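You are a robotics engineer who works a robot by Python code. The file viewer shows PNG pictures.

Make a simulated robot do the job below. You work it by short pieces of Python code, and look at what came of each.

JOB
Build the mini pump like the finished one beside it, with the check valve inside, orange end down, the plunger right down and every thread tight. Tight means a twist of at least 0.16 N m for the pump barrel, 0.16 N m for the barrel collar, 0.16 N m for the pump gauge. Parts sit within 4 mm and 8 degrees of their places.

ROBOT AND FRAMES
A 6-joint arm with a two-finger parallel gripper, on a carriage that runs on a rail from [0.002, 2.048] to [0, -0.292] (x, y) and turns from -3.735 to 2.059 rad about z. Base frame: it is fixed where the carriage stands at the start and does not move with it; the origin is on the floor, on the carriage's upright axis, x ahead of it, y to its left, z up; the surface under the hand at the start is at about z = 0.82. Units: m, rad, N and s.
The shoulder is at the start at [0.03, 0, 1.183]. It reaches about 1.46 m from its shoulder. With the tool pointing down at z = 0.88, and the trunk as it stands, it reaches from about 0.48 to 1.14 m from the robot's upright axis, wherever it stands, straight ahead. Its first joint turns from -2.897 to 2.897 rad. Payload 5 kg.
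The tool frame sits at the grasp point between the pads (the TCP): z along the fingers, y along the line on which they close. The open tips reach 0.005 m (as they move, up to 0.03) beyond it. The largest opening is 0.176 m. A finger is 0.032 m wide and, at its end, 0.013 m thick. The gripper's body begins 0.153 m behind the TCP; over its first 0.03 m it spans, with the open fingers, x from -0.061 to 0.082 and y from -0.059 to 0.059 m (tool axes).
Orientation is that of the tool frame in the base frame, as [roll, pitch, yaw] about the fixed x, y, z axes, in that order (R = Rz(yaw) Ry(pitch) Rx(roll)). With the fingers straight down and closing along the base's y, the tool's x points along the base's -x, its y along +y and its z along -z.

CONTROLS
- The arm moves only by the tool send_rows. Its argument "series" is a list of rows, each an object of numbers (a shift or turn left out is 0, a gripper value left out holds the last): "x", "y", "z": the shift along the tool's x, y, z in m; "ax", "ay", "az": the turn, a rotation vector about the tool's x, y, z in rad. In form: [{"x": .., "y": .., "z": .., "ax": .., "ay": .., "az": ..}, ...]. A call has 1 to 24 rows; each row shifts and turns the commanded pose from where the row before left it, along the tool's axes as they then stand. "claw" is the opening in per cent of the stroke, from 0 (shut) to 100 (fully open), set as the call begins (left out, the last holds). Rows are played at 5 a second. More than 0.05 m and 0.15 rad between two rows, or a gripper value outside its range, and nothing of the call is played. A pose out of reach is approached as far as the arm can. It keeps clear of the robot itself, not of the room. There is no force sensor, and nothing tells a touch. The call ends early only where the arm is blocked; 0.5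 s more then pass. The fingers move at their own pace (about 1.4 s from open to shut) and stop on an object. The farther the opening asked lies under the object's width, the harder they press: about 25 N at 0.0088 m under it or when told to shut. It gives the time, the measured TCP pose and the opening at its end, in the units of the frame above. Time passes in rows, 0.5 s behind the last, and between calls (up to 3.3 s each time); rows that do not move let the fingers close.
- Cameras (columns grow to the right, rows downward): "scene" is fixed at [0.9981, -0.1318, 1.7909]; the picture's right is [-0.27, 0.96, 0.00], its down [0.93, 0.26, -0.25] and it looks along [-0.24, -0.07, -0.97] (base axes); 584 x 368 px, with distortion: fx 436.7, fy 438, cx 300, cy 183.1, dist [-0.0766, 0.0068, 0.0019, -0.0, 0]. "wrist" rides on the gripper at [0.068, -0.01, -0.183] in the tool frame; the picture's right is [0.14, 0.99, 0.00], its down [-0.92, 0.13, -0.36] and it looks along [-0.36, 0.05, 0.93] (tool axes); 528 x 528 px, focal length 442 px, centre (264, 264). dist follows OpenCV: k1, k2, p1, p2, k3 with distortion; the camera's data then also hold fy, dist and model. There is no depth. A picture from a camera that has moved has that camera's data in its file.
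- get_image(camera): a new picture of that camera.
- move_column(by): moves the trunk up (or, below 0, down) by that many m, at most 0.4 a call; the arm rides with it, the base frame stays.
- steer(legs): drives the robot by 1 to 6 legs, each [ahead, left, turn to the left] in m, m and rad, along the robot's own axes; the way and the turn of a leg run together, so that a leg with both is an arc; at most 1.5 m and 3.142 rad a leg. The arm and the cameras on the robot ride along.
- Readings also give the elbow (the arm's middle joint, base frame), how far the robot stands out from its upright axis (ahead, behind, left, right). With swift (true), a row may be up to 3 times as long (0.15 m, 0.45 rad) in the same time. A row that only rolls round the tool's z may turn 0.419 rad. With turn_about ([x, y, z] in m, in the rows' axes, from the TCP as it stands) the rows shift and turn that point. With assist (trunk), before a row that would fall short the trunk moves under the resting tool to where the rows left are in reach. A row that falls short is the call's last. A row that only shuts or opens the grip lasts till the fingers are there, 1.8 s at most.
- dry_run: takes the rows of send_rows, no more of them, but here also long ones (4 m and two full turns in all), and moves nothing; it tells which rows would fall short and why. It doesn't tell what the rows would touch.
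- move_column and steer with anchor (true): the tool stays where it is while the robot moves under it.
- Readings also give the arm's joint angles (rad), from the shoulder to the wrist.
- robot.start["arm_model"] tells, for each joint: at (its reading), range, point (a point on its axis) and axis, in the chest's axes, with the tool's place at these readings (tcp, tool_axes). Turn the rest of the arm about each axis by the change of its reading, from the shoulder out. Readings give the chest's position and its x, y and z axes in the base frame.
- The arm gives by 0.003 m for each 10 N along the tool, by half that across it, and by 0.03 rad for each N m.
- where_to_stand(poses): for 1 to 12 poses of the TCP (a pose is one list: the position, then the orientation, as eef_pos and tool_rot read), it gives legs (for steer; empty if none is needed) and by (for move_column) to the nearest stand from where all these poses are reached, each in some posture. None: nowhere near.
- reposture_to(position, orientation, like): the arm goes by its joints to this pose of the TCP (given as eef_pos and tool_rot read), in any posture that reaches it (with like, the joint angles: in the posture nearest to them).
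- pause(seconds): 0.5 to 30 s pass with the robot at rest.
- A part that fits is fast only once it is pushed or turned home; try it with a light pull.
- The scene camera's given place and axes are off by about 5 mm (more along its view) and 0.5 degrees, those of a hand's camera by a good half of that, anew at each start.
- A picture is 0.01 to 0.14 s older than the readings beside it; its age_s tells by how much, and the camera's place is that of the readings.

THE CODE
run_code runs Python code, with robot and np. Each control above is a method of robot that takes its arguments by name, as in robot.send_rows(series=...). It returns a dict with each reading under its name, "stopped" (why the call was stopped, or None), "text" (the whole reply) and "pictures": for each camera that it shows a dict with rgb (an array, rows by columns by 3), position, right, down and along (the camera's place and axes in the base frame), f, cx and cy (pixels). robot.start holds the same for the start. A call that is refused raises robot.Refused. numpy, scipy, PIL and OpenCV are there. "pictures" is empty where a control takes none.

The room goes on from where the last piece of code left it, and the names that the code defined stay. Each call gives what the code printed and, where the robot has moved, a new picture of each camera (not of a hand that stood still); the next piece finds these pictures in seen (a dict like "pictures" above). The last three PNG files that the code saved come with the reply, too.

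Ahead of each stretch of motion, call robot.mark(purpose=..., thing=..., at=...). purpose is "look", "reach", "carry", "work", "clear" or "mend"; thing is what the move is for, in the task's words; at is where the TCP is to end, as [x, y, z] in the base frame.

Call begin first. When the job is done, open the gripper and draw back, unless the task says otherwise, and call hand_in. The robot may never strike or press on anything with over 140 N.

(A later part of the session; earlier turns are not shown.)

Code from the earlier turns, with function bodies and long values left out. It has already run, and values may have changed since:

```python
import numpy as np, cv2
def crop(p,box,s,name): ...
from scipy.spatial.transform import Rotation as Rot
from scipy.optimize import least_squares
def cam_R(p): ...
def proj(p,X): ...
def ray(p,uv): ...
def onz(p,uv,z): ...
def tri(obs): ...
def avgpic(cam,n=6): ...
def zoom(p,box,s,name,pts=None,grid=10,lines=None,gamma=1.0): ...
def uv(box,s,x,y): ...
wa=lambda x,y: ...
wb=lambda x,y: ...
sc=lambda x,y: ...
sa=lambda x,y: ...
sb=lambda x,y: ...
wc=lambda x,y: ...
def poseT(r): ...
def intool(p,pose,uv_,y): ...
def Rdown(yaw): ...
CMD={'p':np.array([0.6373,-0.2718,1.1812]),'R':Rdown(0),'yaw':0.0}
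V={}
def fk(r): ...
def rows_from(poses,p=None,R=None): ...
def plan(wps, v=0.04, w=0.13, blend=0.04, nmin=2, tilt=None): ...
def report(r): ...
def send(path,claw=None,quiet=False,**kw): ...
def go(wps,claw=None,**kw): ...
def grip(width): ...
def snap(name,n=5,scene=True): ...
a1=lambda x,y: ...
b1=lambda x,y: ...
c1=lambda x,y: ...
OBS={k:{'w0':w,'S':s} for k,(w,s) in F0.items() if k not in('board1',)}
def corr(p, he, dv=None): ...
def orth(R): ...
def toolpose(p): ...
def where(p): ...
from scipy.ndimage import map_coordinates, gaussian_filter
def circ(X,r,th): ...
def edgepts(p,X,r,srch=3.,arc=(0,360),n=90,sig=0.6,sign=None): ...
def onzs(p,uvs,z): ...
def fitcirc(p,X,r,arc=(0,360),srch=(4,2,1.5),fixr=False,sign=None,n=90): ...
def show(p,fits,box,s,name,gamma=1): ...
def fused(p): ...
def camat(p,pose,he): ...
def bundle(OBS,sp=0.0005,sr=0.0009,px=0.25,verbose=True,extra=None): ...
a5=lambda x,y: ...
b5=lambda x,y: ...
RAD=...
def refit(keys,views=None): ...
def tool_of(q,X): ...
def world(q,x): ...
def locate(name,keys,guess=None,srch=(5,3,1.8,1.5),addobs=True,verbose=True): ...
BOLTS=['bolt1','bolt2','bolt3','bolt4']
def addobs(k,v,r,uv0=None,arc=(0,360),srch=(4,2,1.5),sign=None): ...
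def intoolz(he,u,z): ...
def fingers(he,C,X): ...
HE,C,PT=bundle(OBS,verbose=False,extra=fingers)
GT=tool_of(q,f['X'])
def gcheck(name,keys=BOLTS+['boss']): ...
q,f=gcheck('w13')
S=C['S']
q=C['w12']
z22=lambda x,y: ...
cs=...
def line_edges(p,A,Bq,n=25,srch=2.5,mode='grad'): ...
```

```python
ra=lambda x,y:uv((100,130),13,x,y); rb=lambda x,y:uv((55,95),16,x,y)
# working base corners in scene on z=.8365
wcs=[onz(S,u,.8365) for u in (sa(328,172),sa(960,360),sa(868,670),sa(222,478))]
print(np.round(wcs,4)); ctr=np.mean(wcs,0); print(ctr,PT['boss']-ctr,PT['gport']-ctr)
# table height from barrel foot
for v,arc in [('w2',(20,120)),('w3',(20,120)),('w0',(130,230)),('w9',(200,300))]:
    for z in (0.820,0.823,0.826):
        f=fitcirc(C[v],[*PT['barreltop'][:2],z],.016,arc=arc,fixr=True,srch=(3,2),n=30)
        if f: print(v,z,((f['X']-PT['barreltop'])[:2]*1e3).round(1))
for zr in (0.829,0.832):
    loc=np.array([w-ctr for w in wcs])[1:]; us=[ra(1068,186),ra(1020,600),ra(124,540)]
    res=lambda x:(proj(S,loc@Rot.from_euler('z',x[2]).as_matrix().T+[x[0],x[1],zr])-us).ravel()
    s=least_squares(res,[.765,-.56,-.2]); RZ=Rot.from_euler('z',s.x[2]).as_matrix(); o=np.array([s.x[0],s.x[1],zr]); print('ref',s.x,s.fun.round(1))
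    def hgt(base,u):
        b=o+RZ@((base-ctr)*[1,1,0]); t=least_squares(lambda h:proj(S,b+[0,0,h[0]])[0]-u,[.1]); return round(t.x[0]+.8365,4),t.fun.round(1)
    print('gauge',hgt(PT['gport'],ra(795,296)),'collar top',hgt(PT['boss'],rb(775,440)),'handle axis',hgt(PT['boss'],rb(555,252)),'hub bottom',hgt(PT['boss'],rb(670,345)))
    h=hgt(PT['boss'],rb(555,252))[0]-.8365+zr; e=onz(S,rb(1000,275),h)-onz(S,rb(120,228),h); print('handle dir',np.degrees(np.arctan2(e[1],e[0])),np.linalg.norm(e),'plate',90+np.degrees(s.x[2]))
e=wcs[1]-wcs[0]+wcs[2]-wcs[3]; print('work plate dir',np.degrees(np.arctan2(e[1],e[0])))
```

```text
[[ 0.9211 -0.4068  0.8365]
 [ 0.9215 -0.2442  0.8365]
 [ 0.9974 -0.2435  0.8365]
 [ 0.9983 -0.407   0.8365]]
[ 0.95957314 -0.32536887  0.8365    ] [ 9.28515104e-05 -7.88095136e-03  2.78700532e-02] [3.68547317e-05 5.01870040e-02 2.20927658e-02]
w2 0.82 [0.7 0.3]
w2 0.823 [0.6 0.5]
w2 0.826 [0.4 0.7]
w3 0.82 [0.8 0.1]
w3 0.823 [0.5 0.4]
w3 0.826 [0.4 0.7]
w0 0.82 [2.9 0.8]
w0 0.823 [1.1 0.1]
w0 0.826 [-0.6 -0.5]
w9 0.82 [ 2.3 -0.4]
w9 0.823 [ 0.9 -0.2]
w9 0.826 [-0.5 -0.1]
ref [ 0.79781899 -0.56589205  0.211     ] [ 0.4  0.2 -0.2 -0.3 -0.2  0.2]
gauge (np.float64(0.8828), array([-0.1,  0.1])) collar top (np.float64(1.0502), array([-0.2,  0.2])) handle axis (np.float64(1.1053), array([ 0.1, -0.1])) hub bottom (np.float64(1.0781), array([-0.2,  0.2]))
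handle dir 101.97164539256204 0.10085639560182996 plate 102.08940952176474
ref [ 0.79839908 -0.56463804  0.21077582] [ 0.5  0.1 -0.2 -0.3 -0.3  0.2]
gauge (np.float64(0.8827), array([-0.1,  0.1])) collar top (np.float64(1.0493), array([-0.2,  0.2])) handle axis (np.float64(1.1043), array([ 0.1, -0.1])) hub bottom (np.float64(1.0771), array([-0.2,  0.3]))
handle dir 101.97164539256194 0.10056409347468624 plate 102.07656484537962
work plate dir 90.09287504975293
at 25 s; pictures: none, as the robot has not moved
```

```python
robot.mark(purpose='work',thing='pump gauge',at=[0.9596,-0.2752,0.8965])
def roll(yaw_to,claw=None,step=0.40):
    d=yaw_to-CMD['yaw']; n=int(np.ceil(abs(d)/step))
    sp=np.ones(n+1) if n>=4 else np.ones(n)
    if n>=4: sp[0]=sp[-1]=.5
    s=np.cumsum(sp)/sp.sum()
    path=[np.r_[CMD['p'],CMD['yaw']+d*t] for t in s]
    return path
def needle(q,f):
    # angle of the red needle in the tool frame and in the base frame
    im=q['rgb'].astype(float); red=im[...,0]-(im[...,1]+im[...,2])/2
    th=np.radians(np.arange(0,360,.5)); sc_=[]
    for r_ in np.linspace(.004,.012,9):
        u=proj(q,circ(f['X'],r_,th)); sc_.append(map_coordinates(red,[u[:,1],u[:,0]],order=1))
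    m=np.mean(sc_,0); i=m.argmax(); w=np.clip(m-(m[i]+np.median(m))/2,0,None); a=np.angle((w*np.exp(1j*th)).sum())
    d=q['pose'][1].T@np.array([np.cos(a),np.sin(a),0]); return round(a,4),round(np.arctan2(d[1],d[0]),4)
print(needle(q if False else C['w13'],fitcirc(C['w13'],world(C['w13'],GT),.0187,sign=(-1,-1,-1))))
r=send(plan([(0.9589,-0.2752,0.8972,2.58)],v=0.002),claw=100*0.0375/0.176)
q,f=gcheck('w14'); print(needle(q,f))
```

```text
(np.float64(0.4587), np.float64(-1.0245))
t 25.4 stop None pos [ 0.9598 -0.2755  0.9001] err mm [ 0.9 -0.3  2.9] fk-cmd [ 1.2 -1.1  3.8] rot err [-0.0043 -0.0079  0.0046] w 0.0413 q [0.288, 1.005, 0.0, 1.243, -0.003, 0.885, -2.869] chest 1.1834
w14 cam in cmd tool [ 0.0688 -0.0103 -0.1872]
w14 tcp [ 0.9596 -0.275   0.9004] -cmd [0.7 0.2 3.2] rot [-0.0049 -0.0071  0.0042] {'bolt2': [0.1, -0.0], 'bolt3': [-0.1, -0.1], 'bolt4': [0.1, 0.2], 'boss': [-0.2, -0.0]}
gauge in tool [0.0002 0.0001 0.0137] 0.01869 world - port [ 0.2 -0.  28.1]
(np.float64(0.466), np.float64(-1.0234))
at 25 s; pictures: scene, wrist
```

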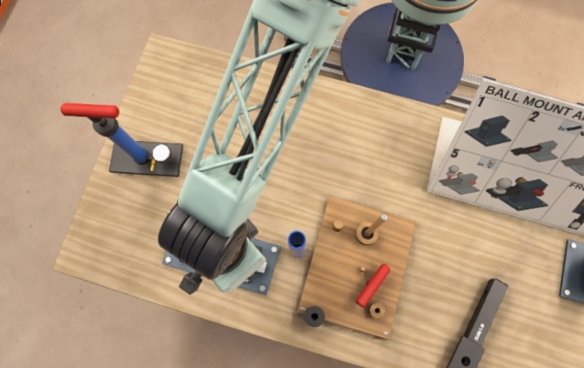

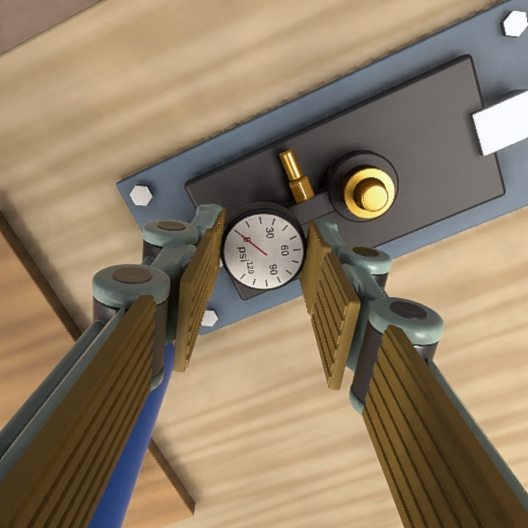

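```python
r=send(roll(-0.28))
q,f=gcheck('w15'); print(needle(q,f))
```

```text
t 28.0 stop None pos [ 0.9593 -0.2748  0.8989] err mm [0.4 0.4 1.7] fk-cmd [ 0.9 -0.8  2.6] rot err [-0.0024 -0.0024  0.0034] w 0.0413 q [0.288, 1.007, 0.0, 1.241, -0.002, 0.888, -0.01] chest 1.1833
w15 cam in cmd tool [ 0.0679 -0.0098 -0.1861]
w15 tcp [ 0.9594 -0.275   0.8995] -cmd [0.5 0.2 2.3] rot [-0.0028 -0.005   0.0046] {'bolt2': [0.1, 0.0], 'bolt3': [-0.3, 0.1], 'bolt4': [1.4, 0.1], 'boss': [-0.2, -0.3]}
gauge in tool [-0.      0.0001  0.0137] 0.01873 world - port [-0.1  0.2 27.2]
(np.float64(-2.3993), np.float64(-1.0177))
at 28 s; pictures: scene, wrist
```

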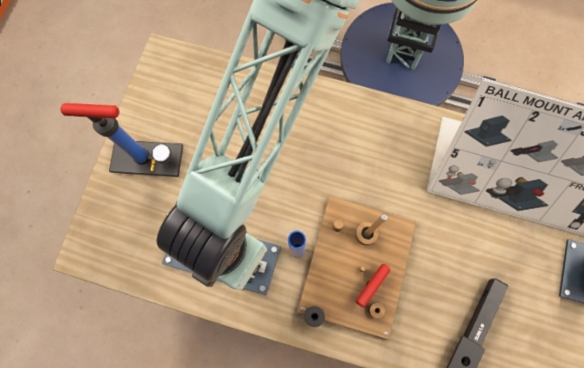

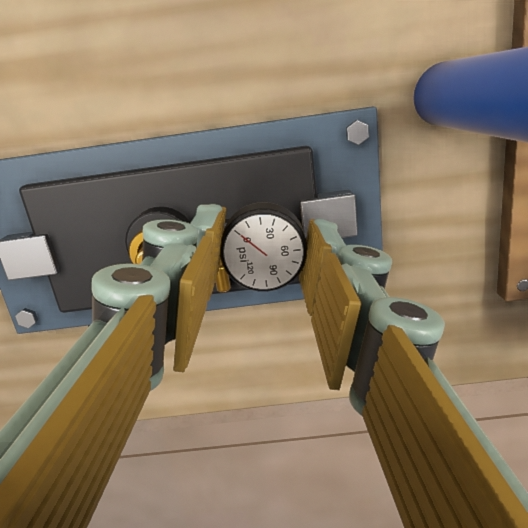

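```python
r=send(roll(-3.16))
q,f=gcheck('w16'); print(needle(q,f))
```

```text
t 30.5 stop None pos [ 0.9587 -0.2767  0.8972] err mm [-0.2 -1.5  0. ] fk-cmd [ 1.4 -0.9  1.4] rot err [-0.0047 -0.0079  0.0034] w 0.0413 q [0.288, 1.007, 0.0, 1.244, -0.002, 0.881, 2.871] chest 1.1833
w16 cam in cmd tool [ 0.0676 -0.0103 -0.1852]
w16 tcp [ 0.9593 -0.2748  0.8985] -cmd [0.4 0.4 1.3] rot [-0.0056 -0.0085  0.0026] {'bolt1': [0.2, 0.1], 'bolt3': [-0.2, -0.8], 'bolt4': [-0.0, 0.5], 'boss': [-0.0, -0.0]}
gauge in tool [0.0001 0.0002 0.0137] 0.01872 world - port [-0.1  0.2 26.3]
(np.float64(1.0007), np.float64(-1.0166))
at 30 s; pictures: scene, wrist
```

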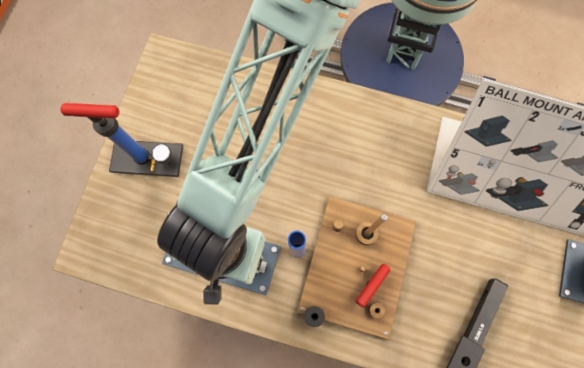

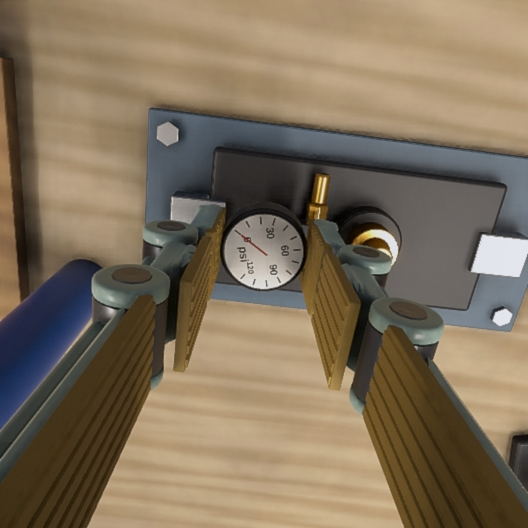

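```python
hold=lambda n=1:[np.r_[CMD['p'],CMD['yaw']]]*n
r=send(hold(2)+roll(2.58),claw=100*0.053/0.176)
p=snap('w17'); q=locate('w17',BOLTS+['boss'],addobs=False)
f=fitcirc(q,PT['gport']+[0,0,.0263],.0187,sign=(-1,-1,-1)); print('gauge in tool',tool_of(q,f['X']).round(4),f['r'],((f['X']-PT['gport'])*1e3).round(1),needle(q,f))
```

```text
t 35.4 stop None pos [ 0.958  -0.2744  0.8967] err mm [-0.9  0.8 -0.5] fk-cmd [-0.5 -0.6 -0.7] rot err [-0.0028  0.0041  0.0096] w 0.0523 q [0.288, 1.012, 0.0, 1.237, -0.003, 0.895, -2.875] chest 1.1833
w17 cam in cmd tool [ 0.0669 -0.0112 -0.1819]
w17 tcp [ 0.9579 -0.2746  0.8965] -cmd [-1.   0.6 -0.7] rot [-0.0013  0.0033  0.01  ] {'bolt3': [0.1, 0.1], 'bolt4': [-0.0, 0.1], 'boss': [-0.0, -0.1]}
gauge in tool [ 0.0017 -0.0005  0.0116] 0.01875317380134885 [-0.   0.1 26.3] (np.float64(1.0037), np.float64(-1.5553))
at 35 s; pictures: scene, wrist
```

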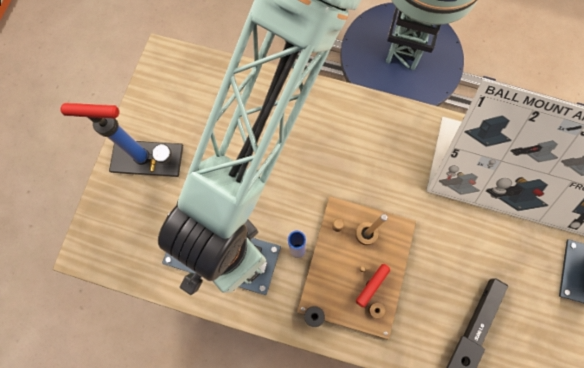

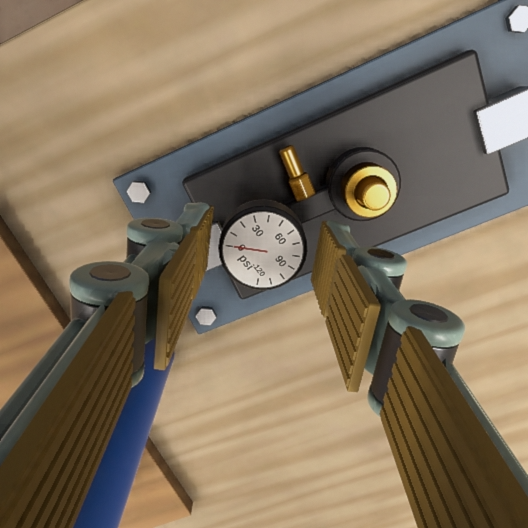

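```python
a=np.array([0.9601,-0.2756,0.8972,2.58]); r=send([a,a,a],claw=100*0.0375/0.176)
p=snap('w18'); q=locate('w18',BOLTS+['boss'],addobs=False)
f=fitcirc(q,PT['gport']+[0,0,.0263],.0187,sign=(-1,-1,-1)); GT=tool_of(q,f['X']); print(GT.round(4),needle(q,f))
a=np.r_[CMD['p']-[0,0,0.0008],2.50]; r=send([a],quiet=True) if False else None
path=roll(0.2); path=[np.r_[CMD['p']-[0,0,0.0008],2.58-0.1]]+[np.r_[x[:3]-[0,0,0.0008],x[3]] for x in path]
r=send(path)
q,f=gcheck('w19'); print(needle(q,f))
```

```text
t 36.1 stop None pos [ 0.9596 -0.275   0.8969] err mm [-0.5  0.6 -0.3] fk-cmd [-1.3  1.6 -1.5] rot err [-0.0025  0.0028 -0.0004] w 0.041 q [0.286, 1.014, 0.0, 1.234, -0.003, 0.899, -2.864] chest 1.1833
w18 cam in cmd tool [ 0.0672 -0.01   -0.1819]
w18 tcp [ 0.9591 -0.2745  0.8964] -cmd [-1.   1.1 -0.8] rot [-0.0013  0.0038 -0.0003] {'bolt3': [-0.1, -0.1], 'bolt4': [-0.0, 0.1], 'boss': [0.1, -0.0]}
[0.0008 0.0001 0.0116] (np.float64(1.0027), np.float64(-1.5646))
t 38.6 stop None pos [ 0.9599 -0.2749  0.8966] err mm [-0.2  0.7  0.2] fk-cmd [1.5 0.2 0.9] rot err [ 0.002  -0.0016  0.0006] w 0.041 q [0.288, 1.014, 0.0, 1.23, 0.002, 0.897, -0.49] chest 1.1833
w19 cam in cmd tool [ 0.068  -0.0106 -0.1819]
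w19 tcp [ 0.9604 -0.2753  0.8967] -cmd [0.3 0.3 0.3] rot [ 0.0016 -0.001   0.0003] {'bolt3': [0.0, 0.1], 'boss': [-0.0, -0.1]}
gauge in tool [0.0008 0.0001 0.0116] 0.01873 world - port [ 0.  -0.1 26.5]
(np.float64(-1.3765), np.float64(-1.5647))
at 39 s; pictures: scene, wrist
```

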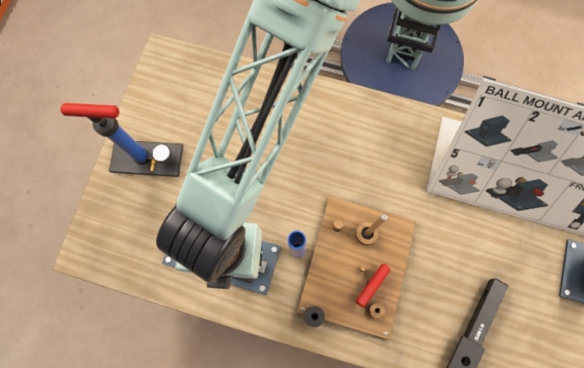

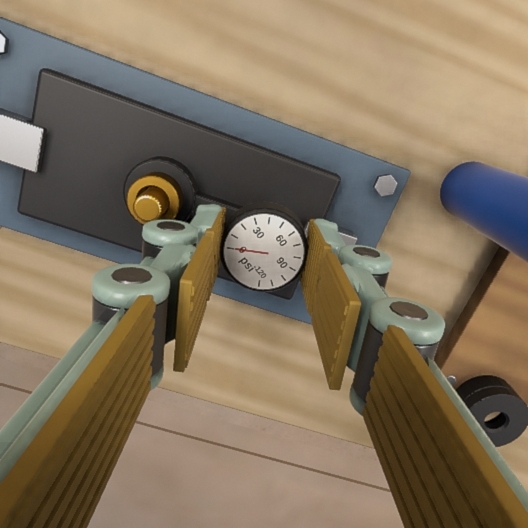

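```python
def screw(yaw_to,dz=0.0,dxy=(0,0)):
    p1=CMD['p']+[dxy[0],dxy[1],dz]; y0=CMD['yaw']; sg=np.sign(yaw_to-y0)
    CMD['yaw']=y0+sg*0.14; path=roll(yaw_to); CMD['yaw']=y0
    return [np.r_[p1,y0+sg*0.14]]+[np.r_[p1,x[3]] for x in path]
r=send(screw(-3.16,-0.0015))
q,f=gcheck('w20'); print(needle(q,f))
```

```text
t 41.5 stop None pos [ 0.9601 -0.276   0.8954] err mm [ 0.  -0.4  0.5] fk-cmd [-0.5  0.2  1.6] rot err [-0.0003  0.004  -0.0036] w 0.041 q [0.288, 1.014, 0.0, 1.232, 0.0, 0.899, 2.876] chest 1.1833
w20 cam in cmd tool [ 0.0674 -0.0093 -0.1832]
w20 tcp [ 0.9591 -0.275   0.8956] -cmd [-1.   0.6  0.7] rot [ 0.      0.0038 -0.0023] {'bolt1': [0.2, -0.0], 'bolt3': [0.1, -0.3], 'bolt4': [-0.2, 0.4], 'boss': [-0.1, -0.1]}
gauge in tool [0.0007 0.0001 0.0116] 0.01874 world - port [ 0.1  0.1 25.4]
(np.float64(1.5464), np.float64(-1.5671))
at 41 s; pictures: scene, wrist
```

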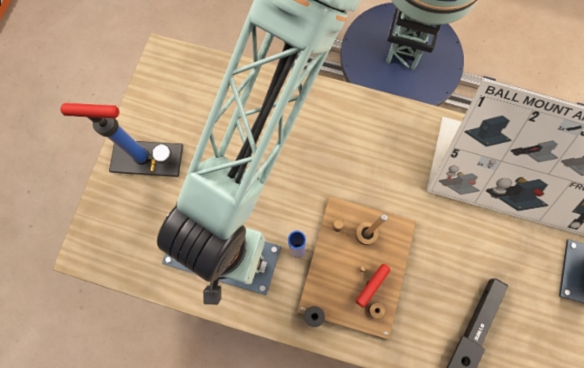

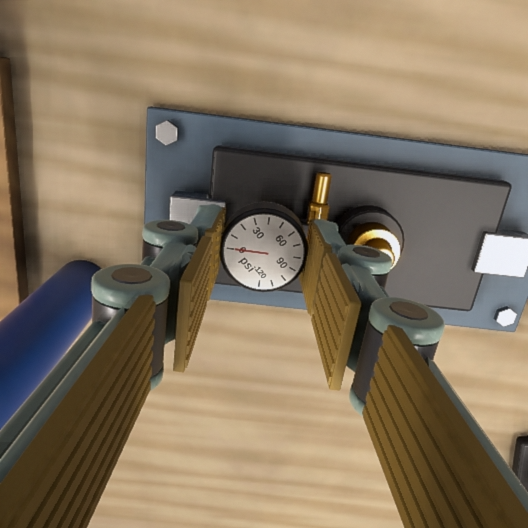

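```python
r=send(hold(1)+roll(2.58),claw=100*0.053/0.176)
r=send(hold(1),claw=100*0.0375/0.176)
p=snap('w21'); q=locate('w21',BOLTS+['boss'],addobs=False)
f=fitcirc(q,PT['gport']+[0,0,.0254],.0187,sign=(-1,-1,-1)); GT=tool_of(q,f['X']); print(GT.round(4),f['r'],needle(q,f))
r=send(screw(-0.28,-0.0012))
q,f=gcheck('w22'); print(needle(q,f))
```

```text
t 46.2 stop None pos [ 0.9607 -0.2752  0.8961] err mm [0.6 0.4 1.2] fk-cmd [1.  0.4 1.6] rot err [-0.003   0.0019  0.0066] w 0.053 q [0.286, 1.014, 0.0, 1.232, -0.005, 0.895, -2.868] chest 1.1833
t 47.0 stop None pos [ 0.9593 -0.2757  0.8951] err mm [-0.8 -0.1  0.2] fk-cmd [0.5 0.6 1. ] rot err [-0.0059 -0.0046  0.0046] w 0.0417 q [0.286, 1.011, 0.0, 1.241, -0.005, 0.883, -2.869] chest 1.1833
w21 cam in cmd tool [ 0.066  -0.0098 -0.1843]
w21 tcp [ 0.9595 -0.2749  0.8954] -cmd [-0.6  0.7  0.5] rot [-0.0048 -0.0044  0.0062] {'bolt3': [-0.2, 0.1], 'bolt4': [0.2, 0.1], 'boss': [-0.0, -0.2]}
[-0.0001  0.0002  0.0114] 0.018746675716096308 (np.float64(1.5492), np.float64(-2.1046))
t 49.5 stop None pos [ 0.9589 -0.2756  0.8946] err mm [-1.2  0.   0.9] fk-cmd [-0.6 -0.3  1. ] rot err [-0.0016 -0.0079  0.0014] w 0.0417 q [0.288, 1.011, 0.0, 1.244, -0.002, 0.88, -0.009] chest 1.1833
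w22 cam in cmd tool [ 0.0694 -0.0093 -0.1844]
w22 tcp [ 0.9596 -0.2752  0.8948] -cmd [-0.5  0.4  1.1] rot [-0.0032 -0.0068  0.0016] {'bolt2': [0.0, 0.3], 'bolt3': [0.1, 0.2], 'boss': [-0.1, -0.8]}
gauge in tool [-0.0002  0.0001  0.0114] 0.01874 world - port [ 0.3 -0.1 24.8]
(np.float64(-1.313), np.float64(-2.107))
at 49 s; pictures: scene, wrist
```

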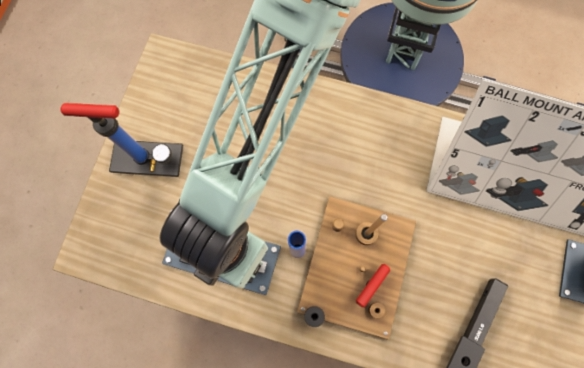

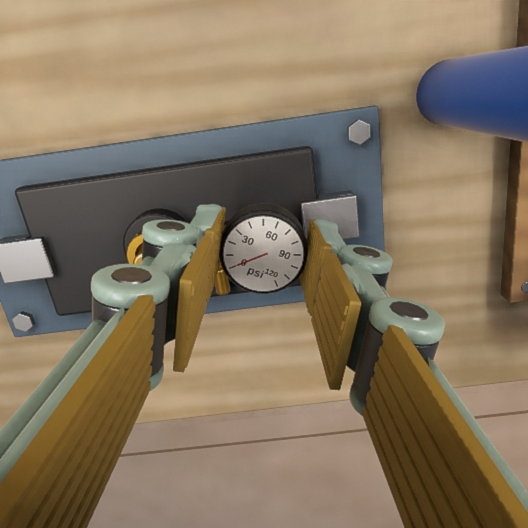

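```python
r=send(screw(-3.16,-0.0003))
q,f=gcheck('w23'); print(needle(q,f))
```

```text
t 52.0 stop None pos [ 0.9598 -0.2748  0.8941] err mm [-0.3  0.8  0.7] fk-cmd [-0.6  0.2  0.4] rot err [ 0.0016  0.002  -0.0006] w 0.0417 q [0.288, 1.016, 0.0, 1.234, 0.0, 0.894, 2.875] chest 1.1833
w23 cam in cmd tool [ 0.0673 -0.0085 -0.1835]
w23 tcp [ 0.9596 -0.2751  0.8942] -cmd [-0.5  0.5  0.8] rot [ 0.0009  0.0021 -0.0019] {'bolt1': [0.0, -0.1], 'bolt3': [-0.0, 1.5], 'bolt4': [0.1, -0.2], 'boss': [-0.2, -0.1]}
gauge in tool [-0.0001  0.0001  0.0114] 0.01877 world - port [-0.2  0.  24.2]
(np.float64(2.0927), np.float64(-2.113))
at 52 s; pictures: scene, wrist
```

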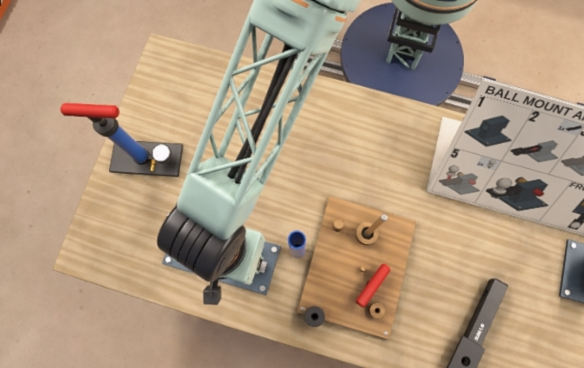

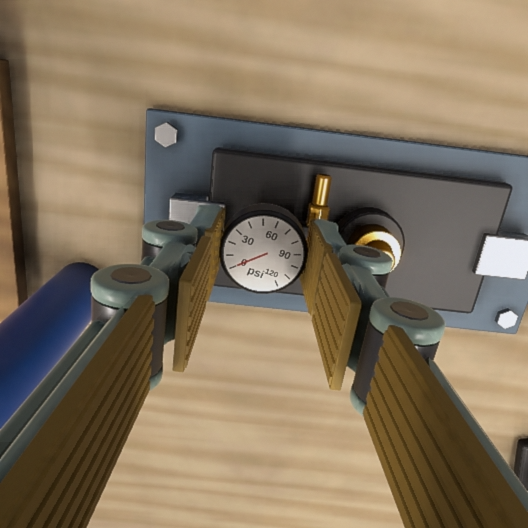

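```python
r=send(hold(1)+roll(2.58),claw=100*0.053/0.176)
r=send(hold(1),claw=100*0.0375/0.176)
p=snap('w24'); q=locate('w24',BOLTS+['boss'],addobs=False)
f=fitcirc(q,PT['gport']+[0,0,.0242],.0187,sign=(-1,-1,-1)); GT=tool_of(q,f['X']); print(GT.round(4),f['r'],needle(q,f))
r=send(screw(0.2,-0.0006))
q,f=gcheck('w25'); print(needle(q,f))
```

```text
t 56.7 stop None pos [ 0.9601 -0.2756  0.8928] err mm [ 0.   0.  -0.6] fk-cmd [ 1.3 -0.2  1.2] rot err [-0.0055 -0.0001  0.0076] w 0.0528 q [0.286, 1.016, 0.0, 1.232, -0.007, 0.892, -2.871] chest 1.1833
t 57.5 stop None pos [ 0.9602 -0.2759  0.8938] err mm [ 0.1 -0.3  0.4] fk-cmd [0.5 0.5 0.2] rot err [0.0031 0.0039 0.0086] w 0.0421 q [0.288, 1.019, 0.0, 1.227, 0.002, 0.901, -2.878] chest 1.1833
w24 cam in cmd tool [ 0.0688 -0.0082 -0.1828]
w24 tcp [ 0.9603 -0.2754  0.8937] -cmd [0.2 0.2 0.3] rot [0.0031 0.0044 0.009 ] {'bolt3': [-0.0, -0.1], 'bolt4': [-0.0, 0.0], 'boss': [0.0, 0.0]}
[-0.0009  0.0001  0.0109] 0.018773883587462195 (np.float64(2.0963), np.float64(-2.6489))
t 60.4 stop None pos [ 0.9588 -0.2757  0.8919] err mm [-1.3 -0.1 -0.9] fk-cmd [-1.1  0.4 -1. ] rot err [-0.0002  0.004   0.0046] w 0.0417 q [0.288, 1.018, 0.0, 1.234, 0.0, 0.894, -0.492] chest 1.1833
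w25 cam in cmd tool [ 0.0677 -0.0104 -0.1833]
w25 tcp [ 0.9597 -0.2755  0.8927] -cmd [-0.4  0.1 -0.1] rot [0.0017 0.0026 0.002 ] {'bolt3': [0.0, -0.1], 'bolt4': [-0.4, 1.3], 'boss': [0.2, -0.2]}
gauge in tool [-0.0007  0.0002  0.0109] 0.01887 world - port [ 0.7  0.1 23.3]
(np.float64(0.4573), np.float64(2.8862))
at 60 s; pictures: scene, wrist
```

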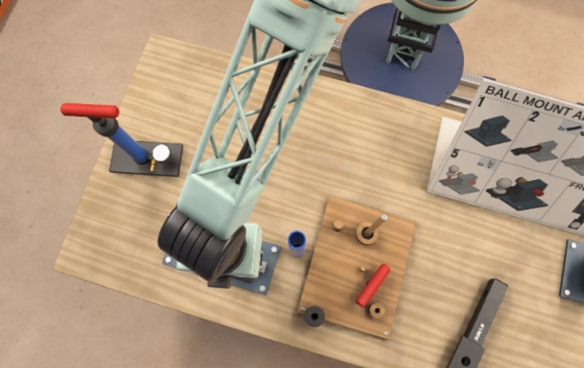

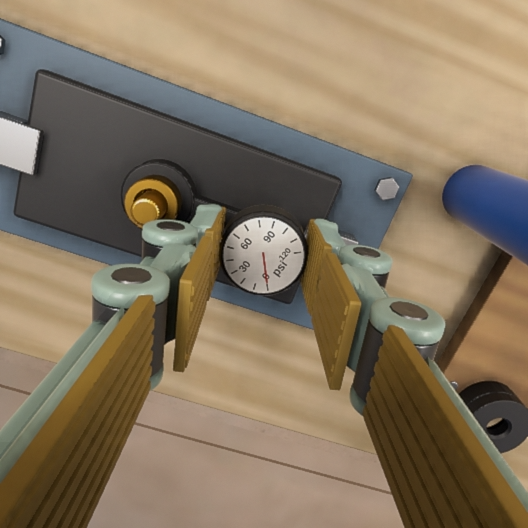

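```python
r=send(hold(1),claw=100*0.030/0.176)
q,f=gcheck('w26'); print(needle(q,f))
r=send([np.r_[CMD['p'],CMD['yaw']-0.02]])
q,f=gcheck('w27'); print(needle(q,f))
```

```text
t 61.0 stop None pos [ 0.9588 -0.2757  0.8919] err mm [-1.3 -0.1 -0.9] fk-cmd [-1.1  0.4 -1. ] rot err [-0.0006  0.006   0.0046] w 0.0417 q [0.288, 1.018, 0.0, 1.234, 0.0, 0.894, -0.492] chest 1.1833
w26 cam in cmd tool [ 0.0676 -0.0105 -0.1833]
w26 tcp [ 0.9597 -0.2754  0.8925] -cmd [-0.4  0.2 -0.3] rot [0.0015 0.0036 0.0033] {'bolt3': [0.0, 0.2], 'boss': [-0.0, -0.1]}
gauge in tool [-0.0007  0.0002  0.0109] 0.01887 world - port [ 0.7  0.1 23. ]
(np.float64(0.4594), np.float64(2.8855))
t 61.9 stop None pos [ 0.9588 -0.2757  0.8919] err mm [-1.3 -0.1 -0.9] fk-cmd [-0.3  0.1 -0.2] rot err [0.0002 0.0021 0.0206] w 0.0417 q [0.288, 1.018, 0.0, 1.232, 0.0, 0.895, -0.489] chest 1.1833
w27 cam in cmd tool [ 0.0673 -0.0116 -0.1834]
w27 tcp [ 0.9596 -0.2755  0.8925] -cmd [-0.5  0.1 -0.3] rot [0.0014 0.0027 0.0202] {'bolt3': [0.0, 0.1], 'boss': [-0.0, -0.1]}
gauge in tool [-0.0007  0.0002  0.0109] 0.01888 world - port [ 0.6  0.1 23.1]
(np.float64(0.4574), np.float64(2.8844))
at 62 s; pictures: scene, wrist
```

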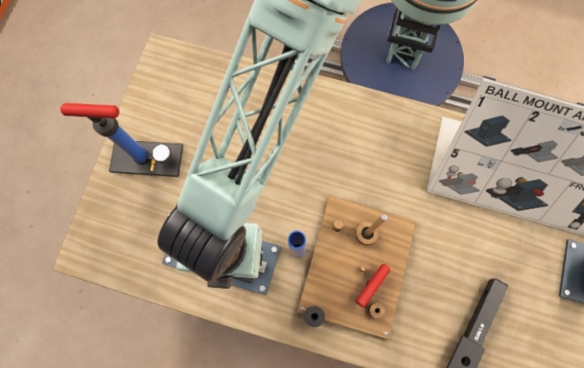

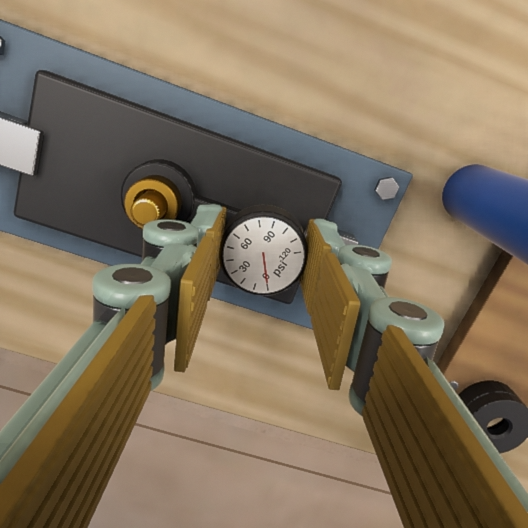

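```python
robot.mark(purpose='clear',thing='pump gauge',at=[0.960,-0.2756,0.95])
r=send(hold(1),claw=100*0.053/0.176)
BT=PT['barreltop']
robot.mark(purpose='reach',thing='pump barrel',at=[float(BT[0]),float(BT[1]),1.002])
r=go([(0.960,-0.2756,1.085,0.6),(BT[0],BT[1],1.085,1.3),(BT[0],BT[1],1.06,1.3)],v=0.04,blend=0.04)
p=snap('w28'); q=locate('w28',BOLTS+['boss','holder','gholder','screw'],addobs=False)
zoom(q,(0,0,528,528),2.2,'a.png',grid=20,pts=proj(q,list(PT.values())))
```

```text
t 63.5 stop None pos [ 0.9588 -0.2761  0.892 ] err mm [-1.3 -0.5 -0.8] fk-cmd [-0.1  0.1 -0.3] rot err [-0.0001  0.004   0.0036] w 0.0533 q [0.288, 1.019, 0.0, 1.23, 0.0, 0.897, -0.473] chest 1.1833
t 66.5 stop None pos [ 0.9023 -0.1665  1.0612] err mm [-0.8  1.6  1.2] fk-cmd [-0.5  1.6  0.5] rot err [-0.004   0.0005  0.0086] w 0.0533 q [0.187, 0.752, 0.0, 1.431, -0.005, 0.956, -1.492] chest 1.1833
w28 cam in cmd tool [ 0.0657 -0.0079 -0.183 ]
w28 tcp [ 0.902  -0.1661  1.0602] -cmd [-1.1  2.   0.2] rot [-0.0037 -0.0015  0.0078] {'bolt3': [0.1, 0.1], 'bolt4': [-0.1, -0.0], 'gholder': [0.1, -0.0], 'screw': [-0.1, -0.1]}
at 66 s; pictures: scene, wrist, a.png
```

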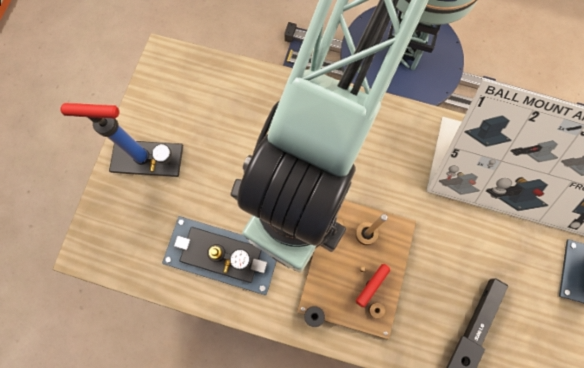

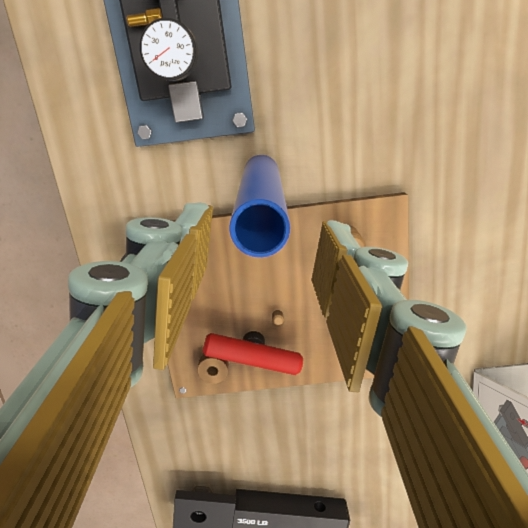

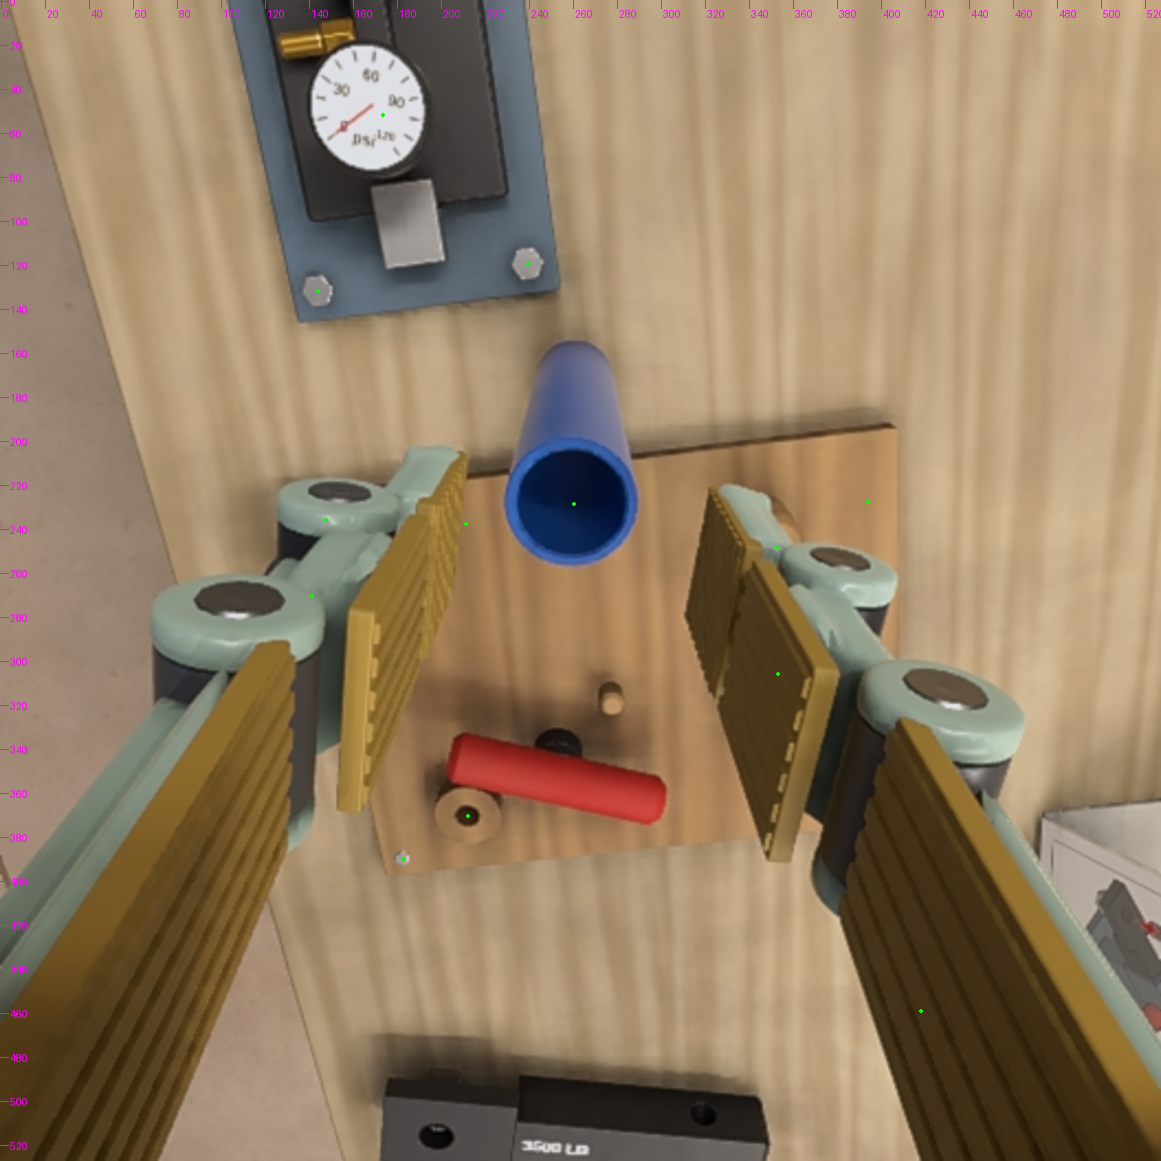

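```python
q=locate('w28',BOLTS+['gholder','screw'],addobs=True)
fs=[]
for v in ['w28','w1','w2','w0']:
    fs.append(addobs('barreltop',v,.0133,srch=(3,2,1.5),sign=(0.3,1,1)))
PT['gtop']=PT['gport']+[0,0,.0237]; RAD['gtop']=.0187; addobs('gtop','w28',.0187,sign=(-1,-1,-1))
Sn=dict(C['S']); Sn['rgb']=V['w28']['scene']['rgb']; f=fitcirc(Sn,PT['gtop'],.0187,sign=(-1,-1,-1),srch=(2,1.5)); OBS['gtop']['S']=tuple(f['uv'])
HE,C,PT=bundle(OBS,verbose=False,extra=fingers)
for k in ['boss','gport','vtop','barreltop','gtop','holder','rodtop','collar']: print(k,PT[k].round(4),{v:(proj(C[v],PT[k])[0]-u).round(1).tolist() for v,u in OBS[k].items() if v in C})
q=C['w28']; fo=fitcirc(q,PT['barreltop'],.016,srch=(2,1.5),arc=(0,200)); fi=fitcirc(q,PT['barreltop'],.0133,srch=(2,1.5),sign=(.3,1,1)); print(fo['r'],fi['r'],fo['X'],fi['X'])
print(q['pose'][0]-CMD['p'])
show(q,[fo,fi,dict(X=PT['barreltop']*[1,1,0]+[0,0,.8245],r=.016)],(215,145,305,265),8,'a.png')
```

```text
w28 tcp [ 0.902  -0.1661  1.0602] -cmd [-1.1  2.   0.2] rot [-0.0037 -0.0015  0.0078] {'bolt3': [0.1, 0.1], 'bolt4': [-0.1, -0.0], 'gholder': [0.1, -0.0], 'screw': [-0.1, -0.1]}
barreltop w28 [259.8 228.6] 13.61 0.9
barreltop w1 [195.4 118.2] 13.53 0.98
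barreltop w2 [ 50.8 141.6] 13.37 1.0
barreltop w0 [326.7 456.8] 13.14 1.0
gtop w28 [166.8  48.9] 18.87 1.0
he [-0.0018 -0.0042  0.0005  0.0011 -0.0001  0.    ] [0.0009 0.0008 0.0012 0.0003 0.0003 0.0022] 
scene [ 0.0008  0.0023  0.004  -0.0013 -0.002   0.0036]
boss [ 0.9597 -0.3332  0.8643] {'w0': [-0.1, 0.1], 'S': [-0.1, -0.1], 'w1': [-0.0, -0.1], 'w5': [-0.1, 0.0], 'w12': [-0.2, 0.0]}
gport [ 0.9597 -0.2752  0.8585] {'w0': [0.0, -0.0], 'S': [0.1, 0.0], 'w1': [0.0, -0.2], 'w5': [-0.0, -0.0], 'w6': [-0.0, -0.0], 'w7': [0.1, -0.1], 'w8': [-0.1, 0.2]}
vtop [ 0.96   -0.3331  0.8775] {'w8': [0.1, -0.0], 'w12': [0.1, -0.1]}
barreltop [ 0.9036 -0.168   1.0126] {'w0': [-0.1, -0.0], 'S': [0.0, -0.1], 'w1': [0.0, 0.1], 'w28': [0.0, 0.0], 'w2': [-0.0, -0.0]}
gtop [ 0.9598 -0.2751  0.8837] {'w28': [0.0, 0.0], 'S': [-0.1, -0.0]}
holder [ 0.8299 -0.0329  0.8542] {'w0': [-0.1, -0.2], 'S': [0.1, 0.1], 'w1': [0.0, -0.1], 'w9': [-0.1, 0.1]}
rodtop [ 0.83   -0.0327  1.0487] {'w0': [0.0, -0.0], 'S': [-0.1, 0.0]}
collar [ 1.0264 -0.0959  0.8563] {'w0': [-0.4, 0.7], 'S': [-0.0, -0.3], 'w1': [-0.1, 0.4], 'w3': [0.2, -0.3]}
0.016392863524054047 0.013620791734086854 [ 0.90381854 -0.16817539  1.01257773] [ 0.90357927 -0.16804748  1.01257773]
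[-0.00108143  0.00201479  0.00028826]
at 66 s; pictures: a.png
```

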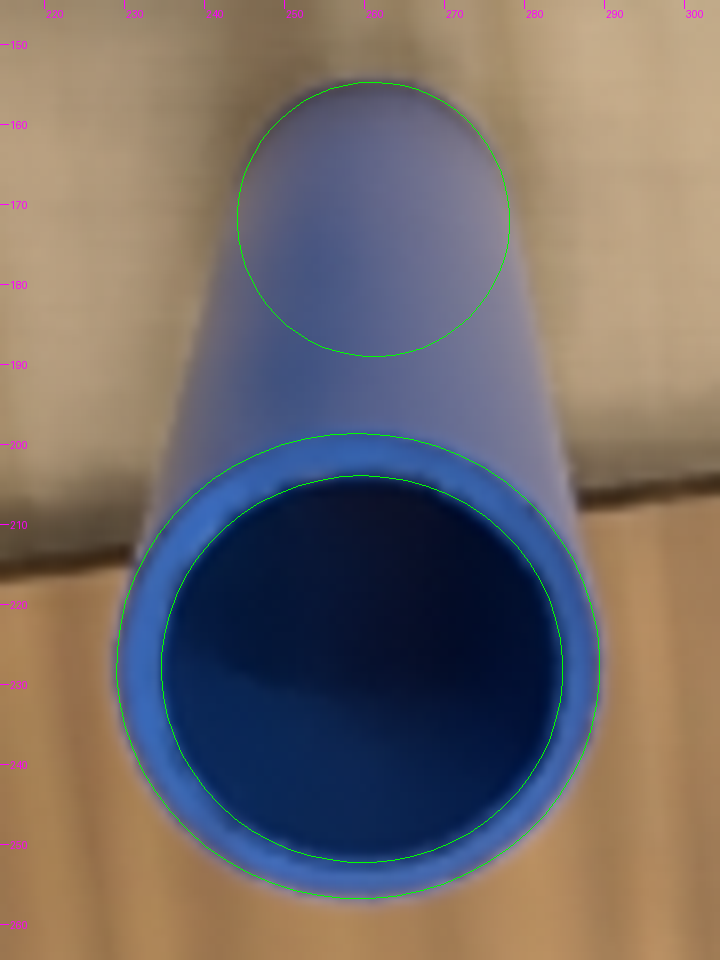

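```python
BT=PT['barreltop'].copy(); RAD['barreltop']=.0135
r=go([(0.9040,-0.1685,1.04,1.3),(0.9040,-0.1685,1.002,1.3)],v=0.018,blend=0.01)
p=snap('w29'); q=locate('w29',BOLTS+['gtop','gholder','screw'],addobs=True)
fi=fitcirc(q,BT,.0135,srch=(4,2,1.5),sign=(.3,1,1)); print(tool_of(q,fi['X']).round(4),fi['r'],(fi['X']-BT).round(4),tool_of(q,BT*[1,1,0]+[0,0,.8245]).round(4))
```

```text
t 68.1 stop None pos [ 0.9023 -0.1674  1.0009] err mm [-1.7  1.1 -1.1] fk-cmd [-2.3  0.1 -0.8] rot err [-0.0021 -0.      0.0036] w 0.0533 q [0.19, 0.803, 0.0, 1.466, -0.003, 0.873, -1.494] chest 1.1833
w29 cam in cmd tool [ 0.0689 -0.0074 -0.1837]
w29 tcp [ 0.9026 -0.1683  1.0019] -cmd [-1.4  0.2 -0.1] rot [-0.0022 -0.0008  0.0062] {'bolt3': [0.0, 0.0], 'bolt4': [-0.1, 0.0], 'gtop': [-0.1, -0.0], 'gholder': [0.1, -0.1], 'screw': [-0.0, 0.1]}
[-0.0002 -0.0012 -0.0107] 0.013464648759481427 [ 0.0002 -0.0003  0.    ] [-0.0008 -0.0006  0.1774]
at 68 s; pictures: scene, wrist
```

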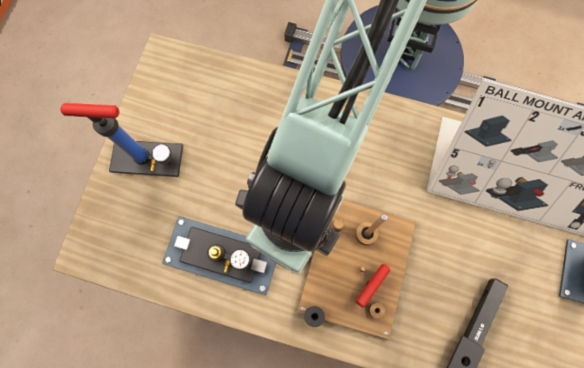

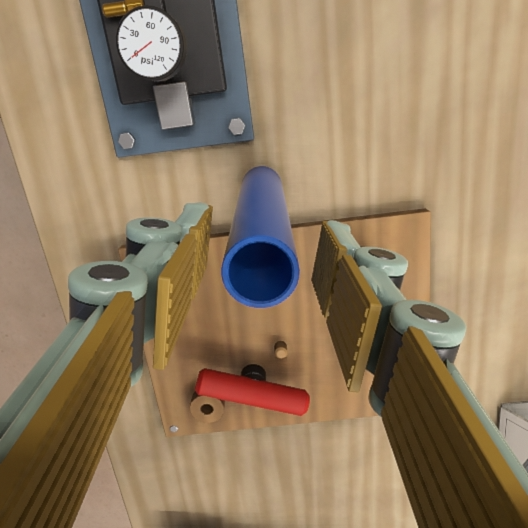

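```python
d=Rdown(1.3)@np.array([-0.0003,-0.001,0]); a=np.r_[CMD['p']+d,1.3]
r=send([a,a,a],claw=100*0.022/0.176)
p=snap('w30'); q=locate('w30',BOLTS+['gtop','gholder','screw'],addobs=True)
def barrel_in_tool(q,ztop,L=0.188):
    fi=fitcirc(q,world(q,[0,0,ztop]),.0135,srch=(4,2,1.5),sign=(.3,1,1))
    a0=np.degrees(CMD['yaw'])+180
    fb=fitcirc(q,world(q,[0,0,ztop+L]),.0164,arc=(a0-75,a0+75),fixr=True,srch=(3,2,1.5),n=40)
    print('top',tool_of(q,fi['X']).round(4),round(fi['r'],5),'bottom',tool_of(q,fb['X']).round(4),round(fb['inl'],2)); return fi,fb
fi,fb=barrel_in_tool(q,-0.0107); show(q,[fi,fb],(210,155,320,315),6,'a.png')
barrel_in_tool(C['w29'],-0.0107);
```

```text
t 68.7 stop None pos [ 0.9039 -0.1677  1.0012] err mm [-1.1  0.8 -0.8] fk-cmd [-1.4  1.5 -0.6] rot err [-0.004   0.0005  0.0036] w 0.0329 q [0.188, 0.805, 0.0, 1.461, -0.003, 0.876, -1.492] chest 1.1833
w30 cam in cmd tool [ 0.0685 -0.0082 -0.1826]
w30 tcp [ 0.9041 -0.1675  1.002 ] -cmd [-1.  1. -0.] rot [-0.0027 -0.      0.0062] {'bolt3': [0.0, -0.0], 'bolt4': [-0.1, 0.0], 'gtop': [-0.0, -0.0], 'gholder': [0.1, -0.0], 'screw': [-0.1, 0.1]}
top [ 0.0008  0.0001 -0.0107] 0.01352 bottom [0.0003 0.0003 0.1773] 1.0
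top [-0.0002 -0.0012 -0.0107] 0.01347 bottom [-0.0007 -0.0009  0.1773] 1.0
at 69 s; pictures: scene, wrist, a.png
```

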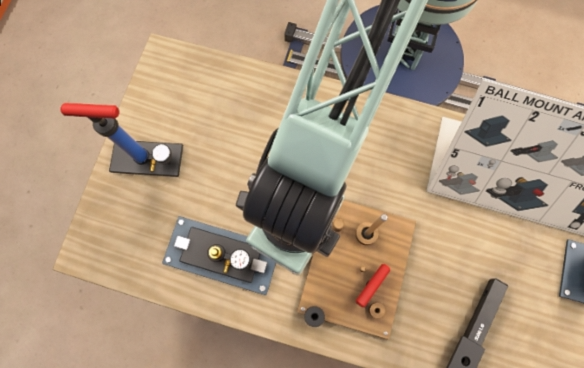

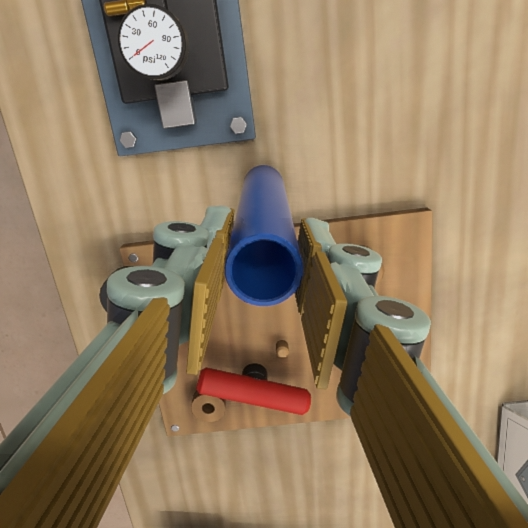

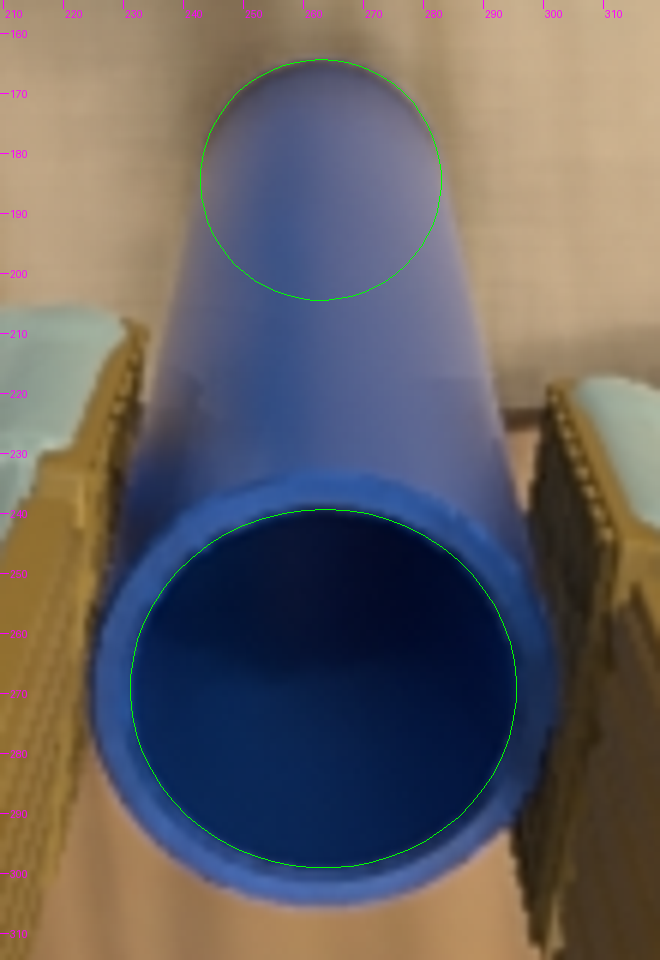

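```python
B=PT['boss'].copy()
robot.mark(purpose='carry',thing='pump barrel',at=[float(B[0]),float(B[1]),1.037])
path=plan([(0.905,-0.168,1.10,1.4),(B[0],B[1],1.10,2.52),(B[0],B[1],1.07,2.52)],v=0.03,blend=0.03)
path=np.vstack([path[:-1],[[B[0],B[1],z,2.52] for z in (1.068,1.058,1.051,1.047,1.046)]])
print(len(path),robot.dry_run(series=rows_from([(a[:3],Rdown(a[3])) for a in path]))['text'])
r=send(path)
p=snap('w31'); q=locate('w31',BOLTS+['gtop','gholder','screw'],addobs=True)
fi,fb=barrel_in_tool(q,-0.0107); print('bottom-boss',((fb['X']-B)*1e3).round(1),'top',((fi['X']-B)*1e3).round(1)); show(q,[fi,fb,dict(X=B*[1,1,0]+[0,0,.8528],r=.0183)],(210,145,320,245),9,'a.png',gamma=.7)
```

```text
19 every row is in reach
t 72.7 stop None pos [ 0.96   -0.3319  1.046 ] err mm [0.3 1.3 0. ] fk-cmd [ 1.  -0.2  1. ] rot err [-0.0013  0.0009  0.0036] w 0.0329 q [0.344, 0.92, 0.0, 1.094, 0.0, 1.127, -2.868] chest 1.1833
w31 cam in cmd tool [ 0.069  -0.0117 -0.1829]
w31 tcp [ 0.9609 -0.3326  1.0471] -cmd [1.1 0.7 1.1] rot [-0.0004  0.0004  0.0036] {'bolt1': [0.0, 0.0], 'bolt2': [0.1, -0.0], 'bolt4': [0.1, 0.1], 'gtop': [-0.2, -0.0]}
top [ 0.     -0.     -0.0107] 0.01386 bottom [0.0003 0.0003 0.1773] 0.91
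bottom-boss [1.2 0.2 5.5] top [  1.2   0.7 193.5]
at 73 s; pictures: scene, wrist, a.png
```

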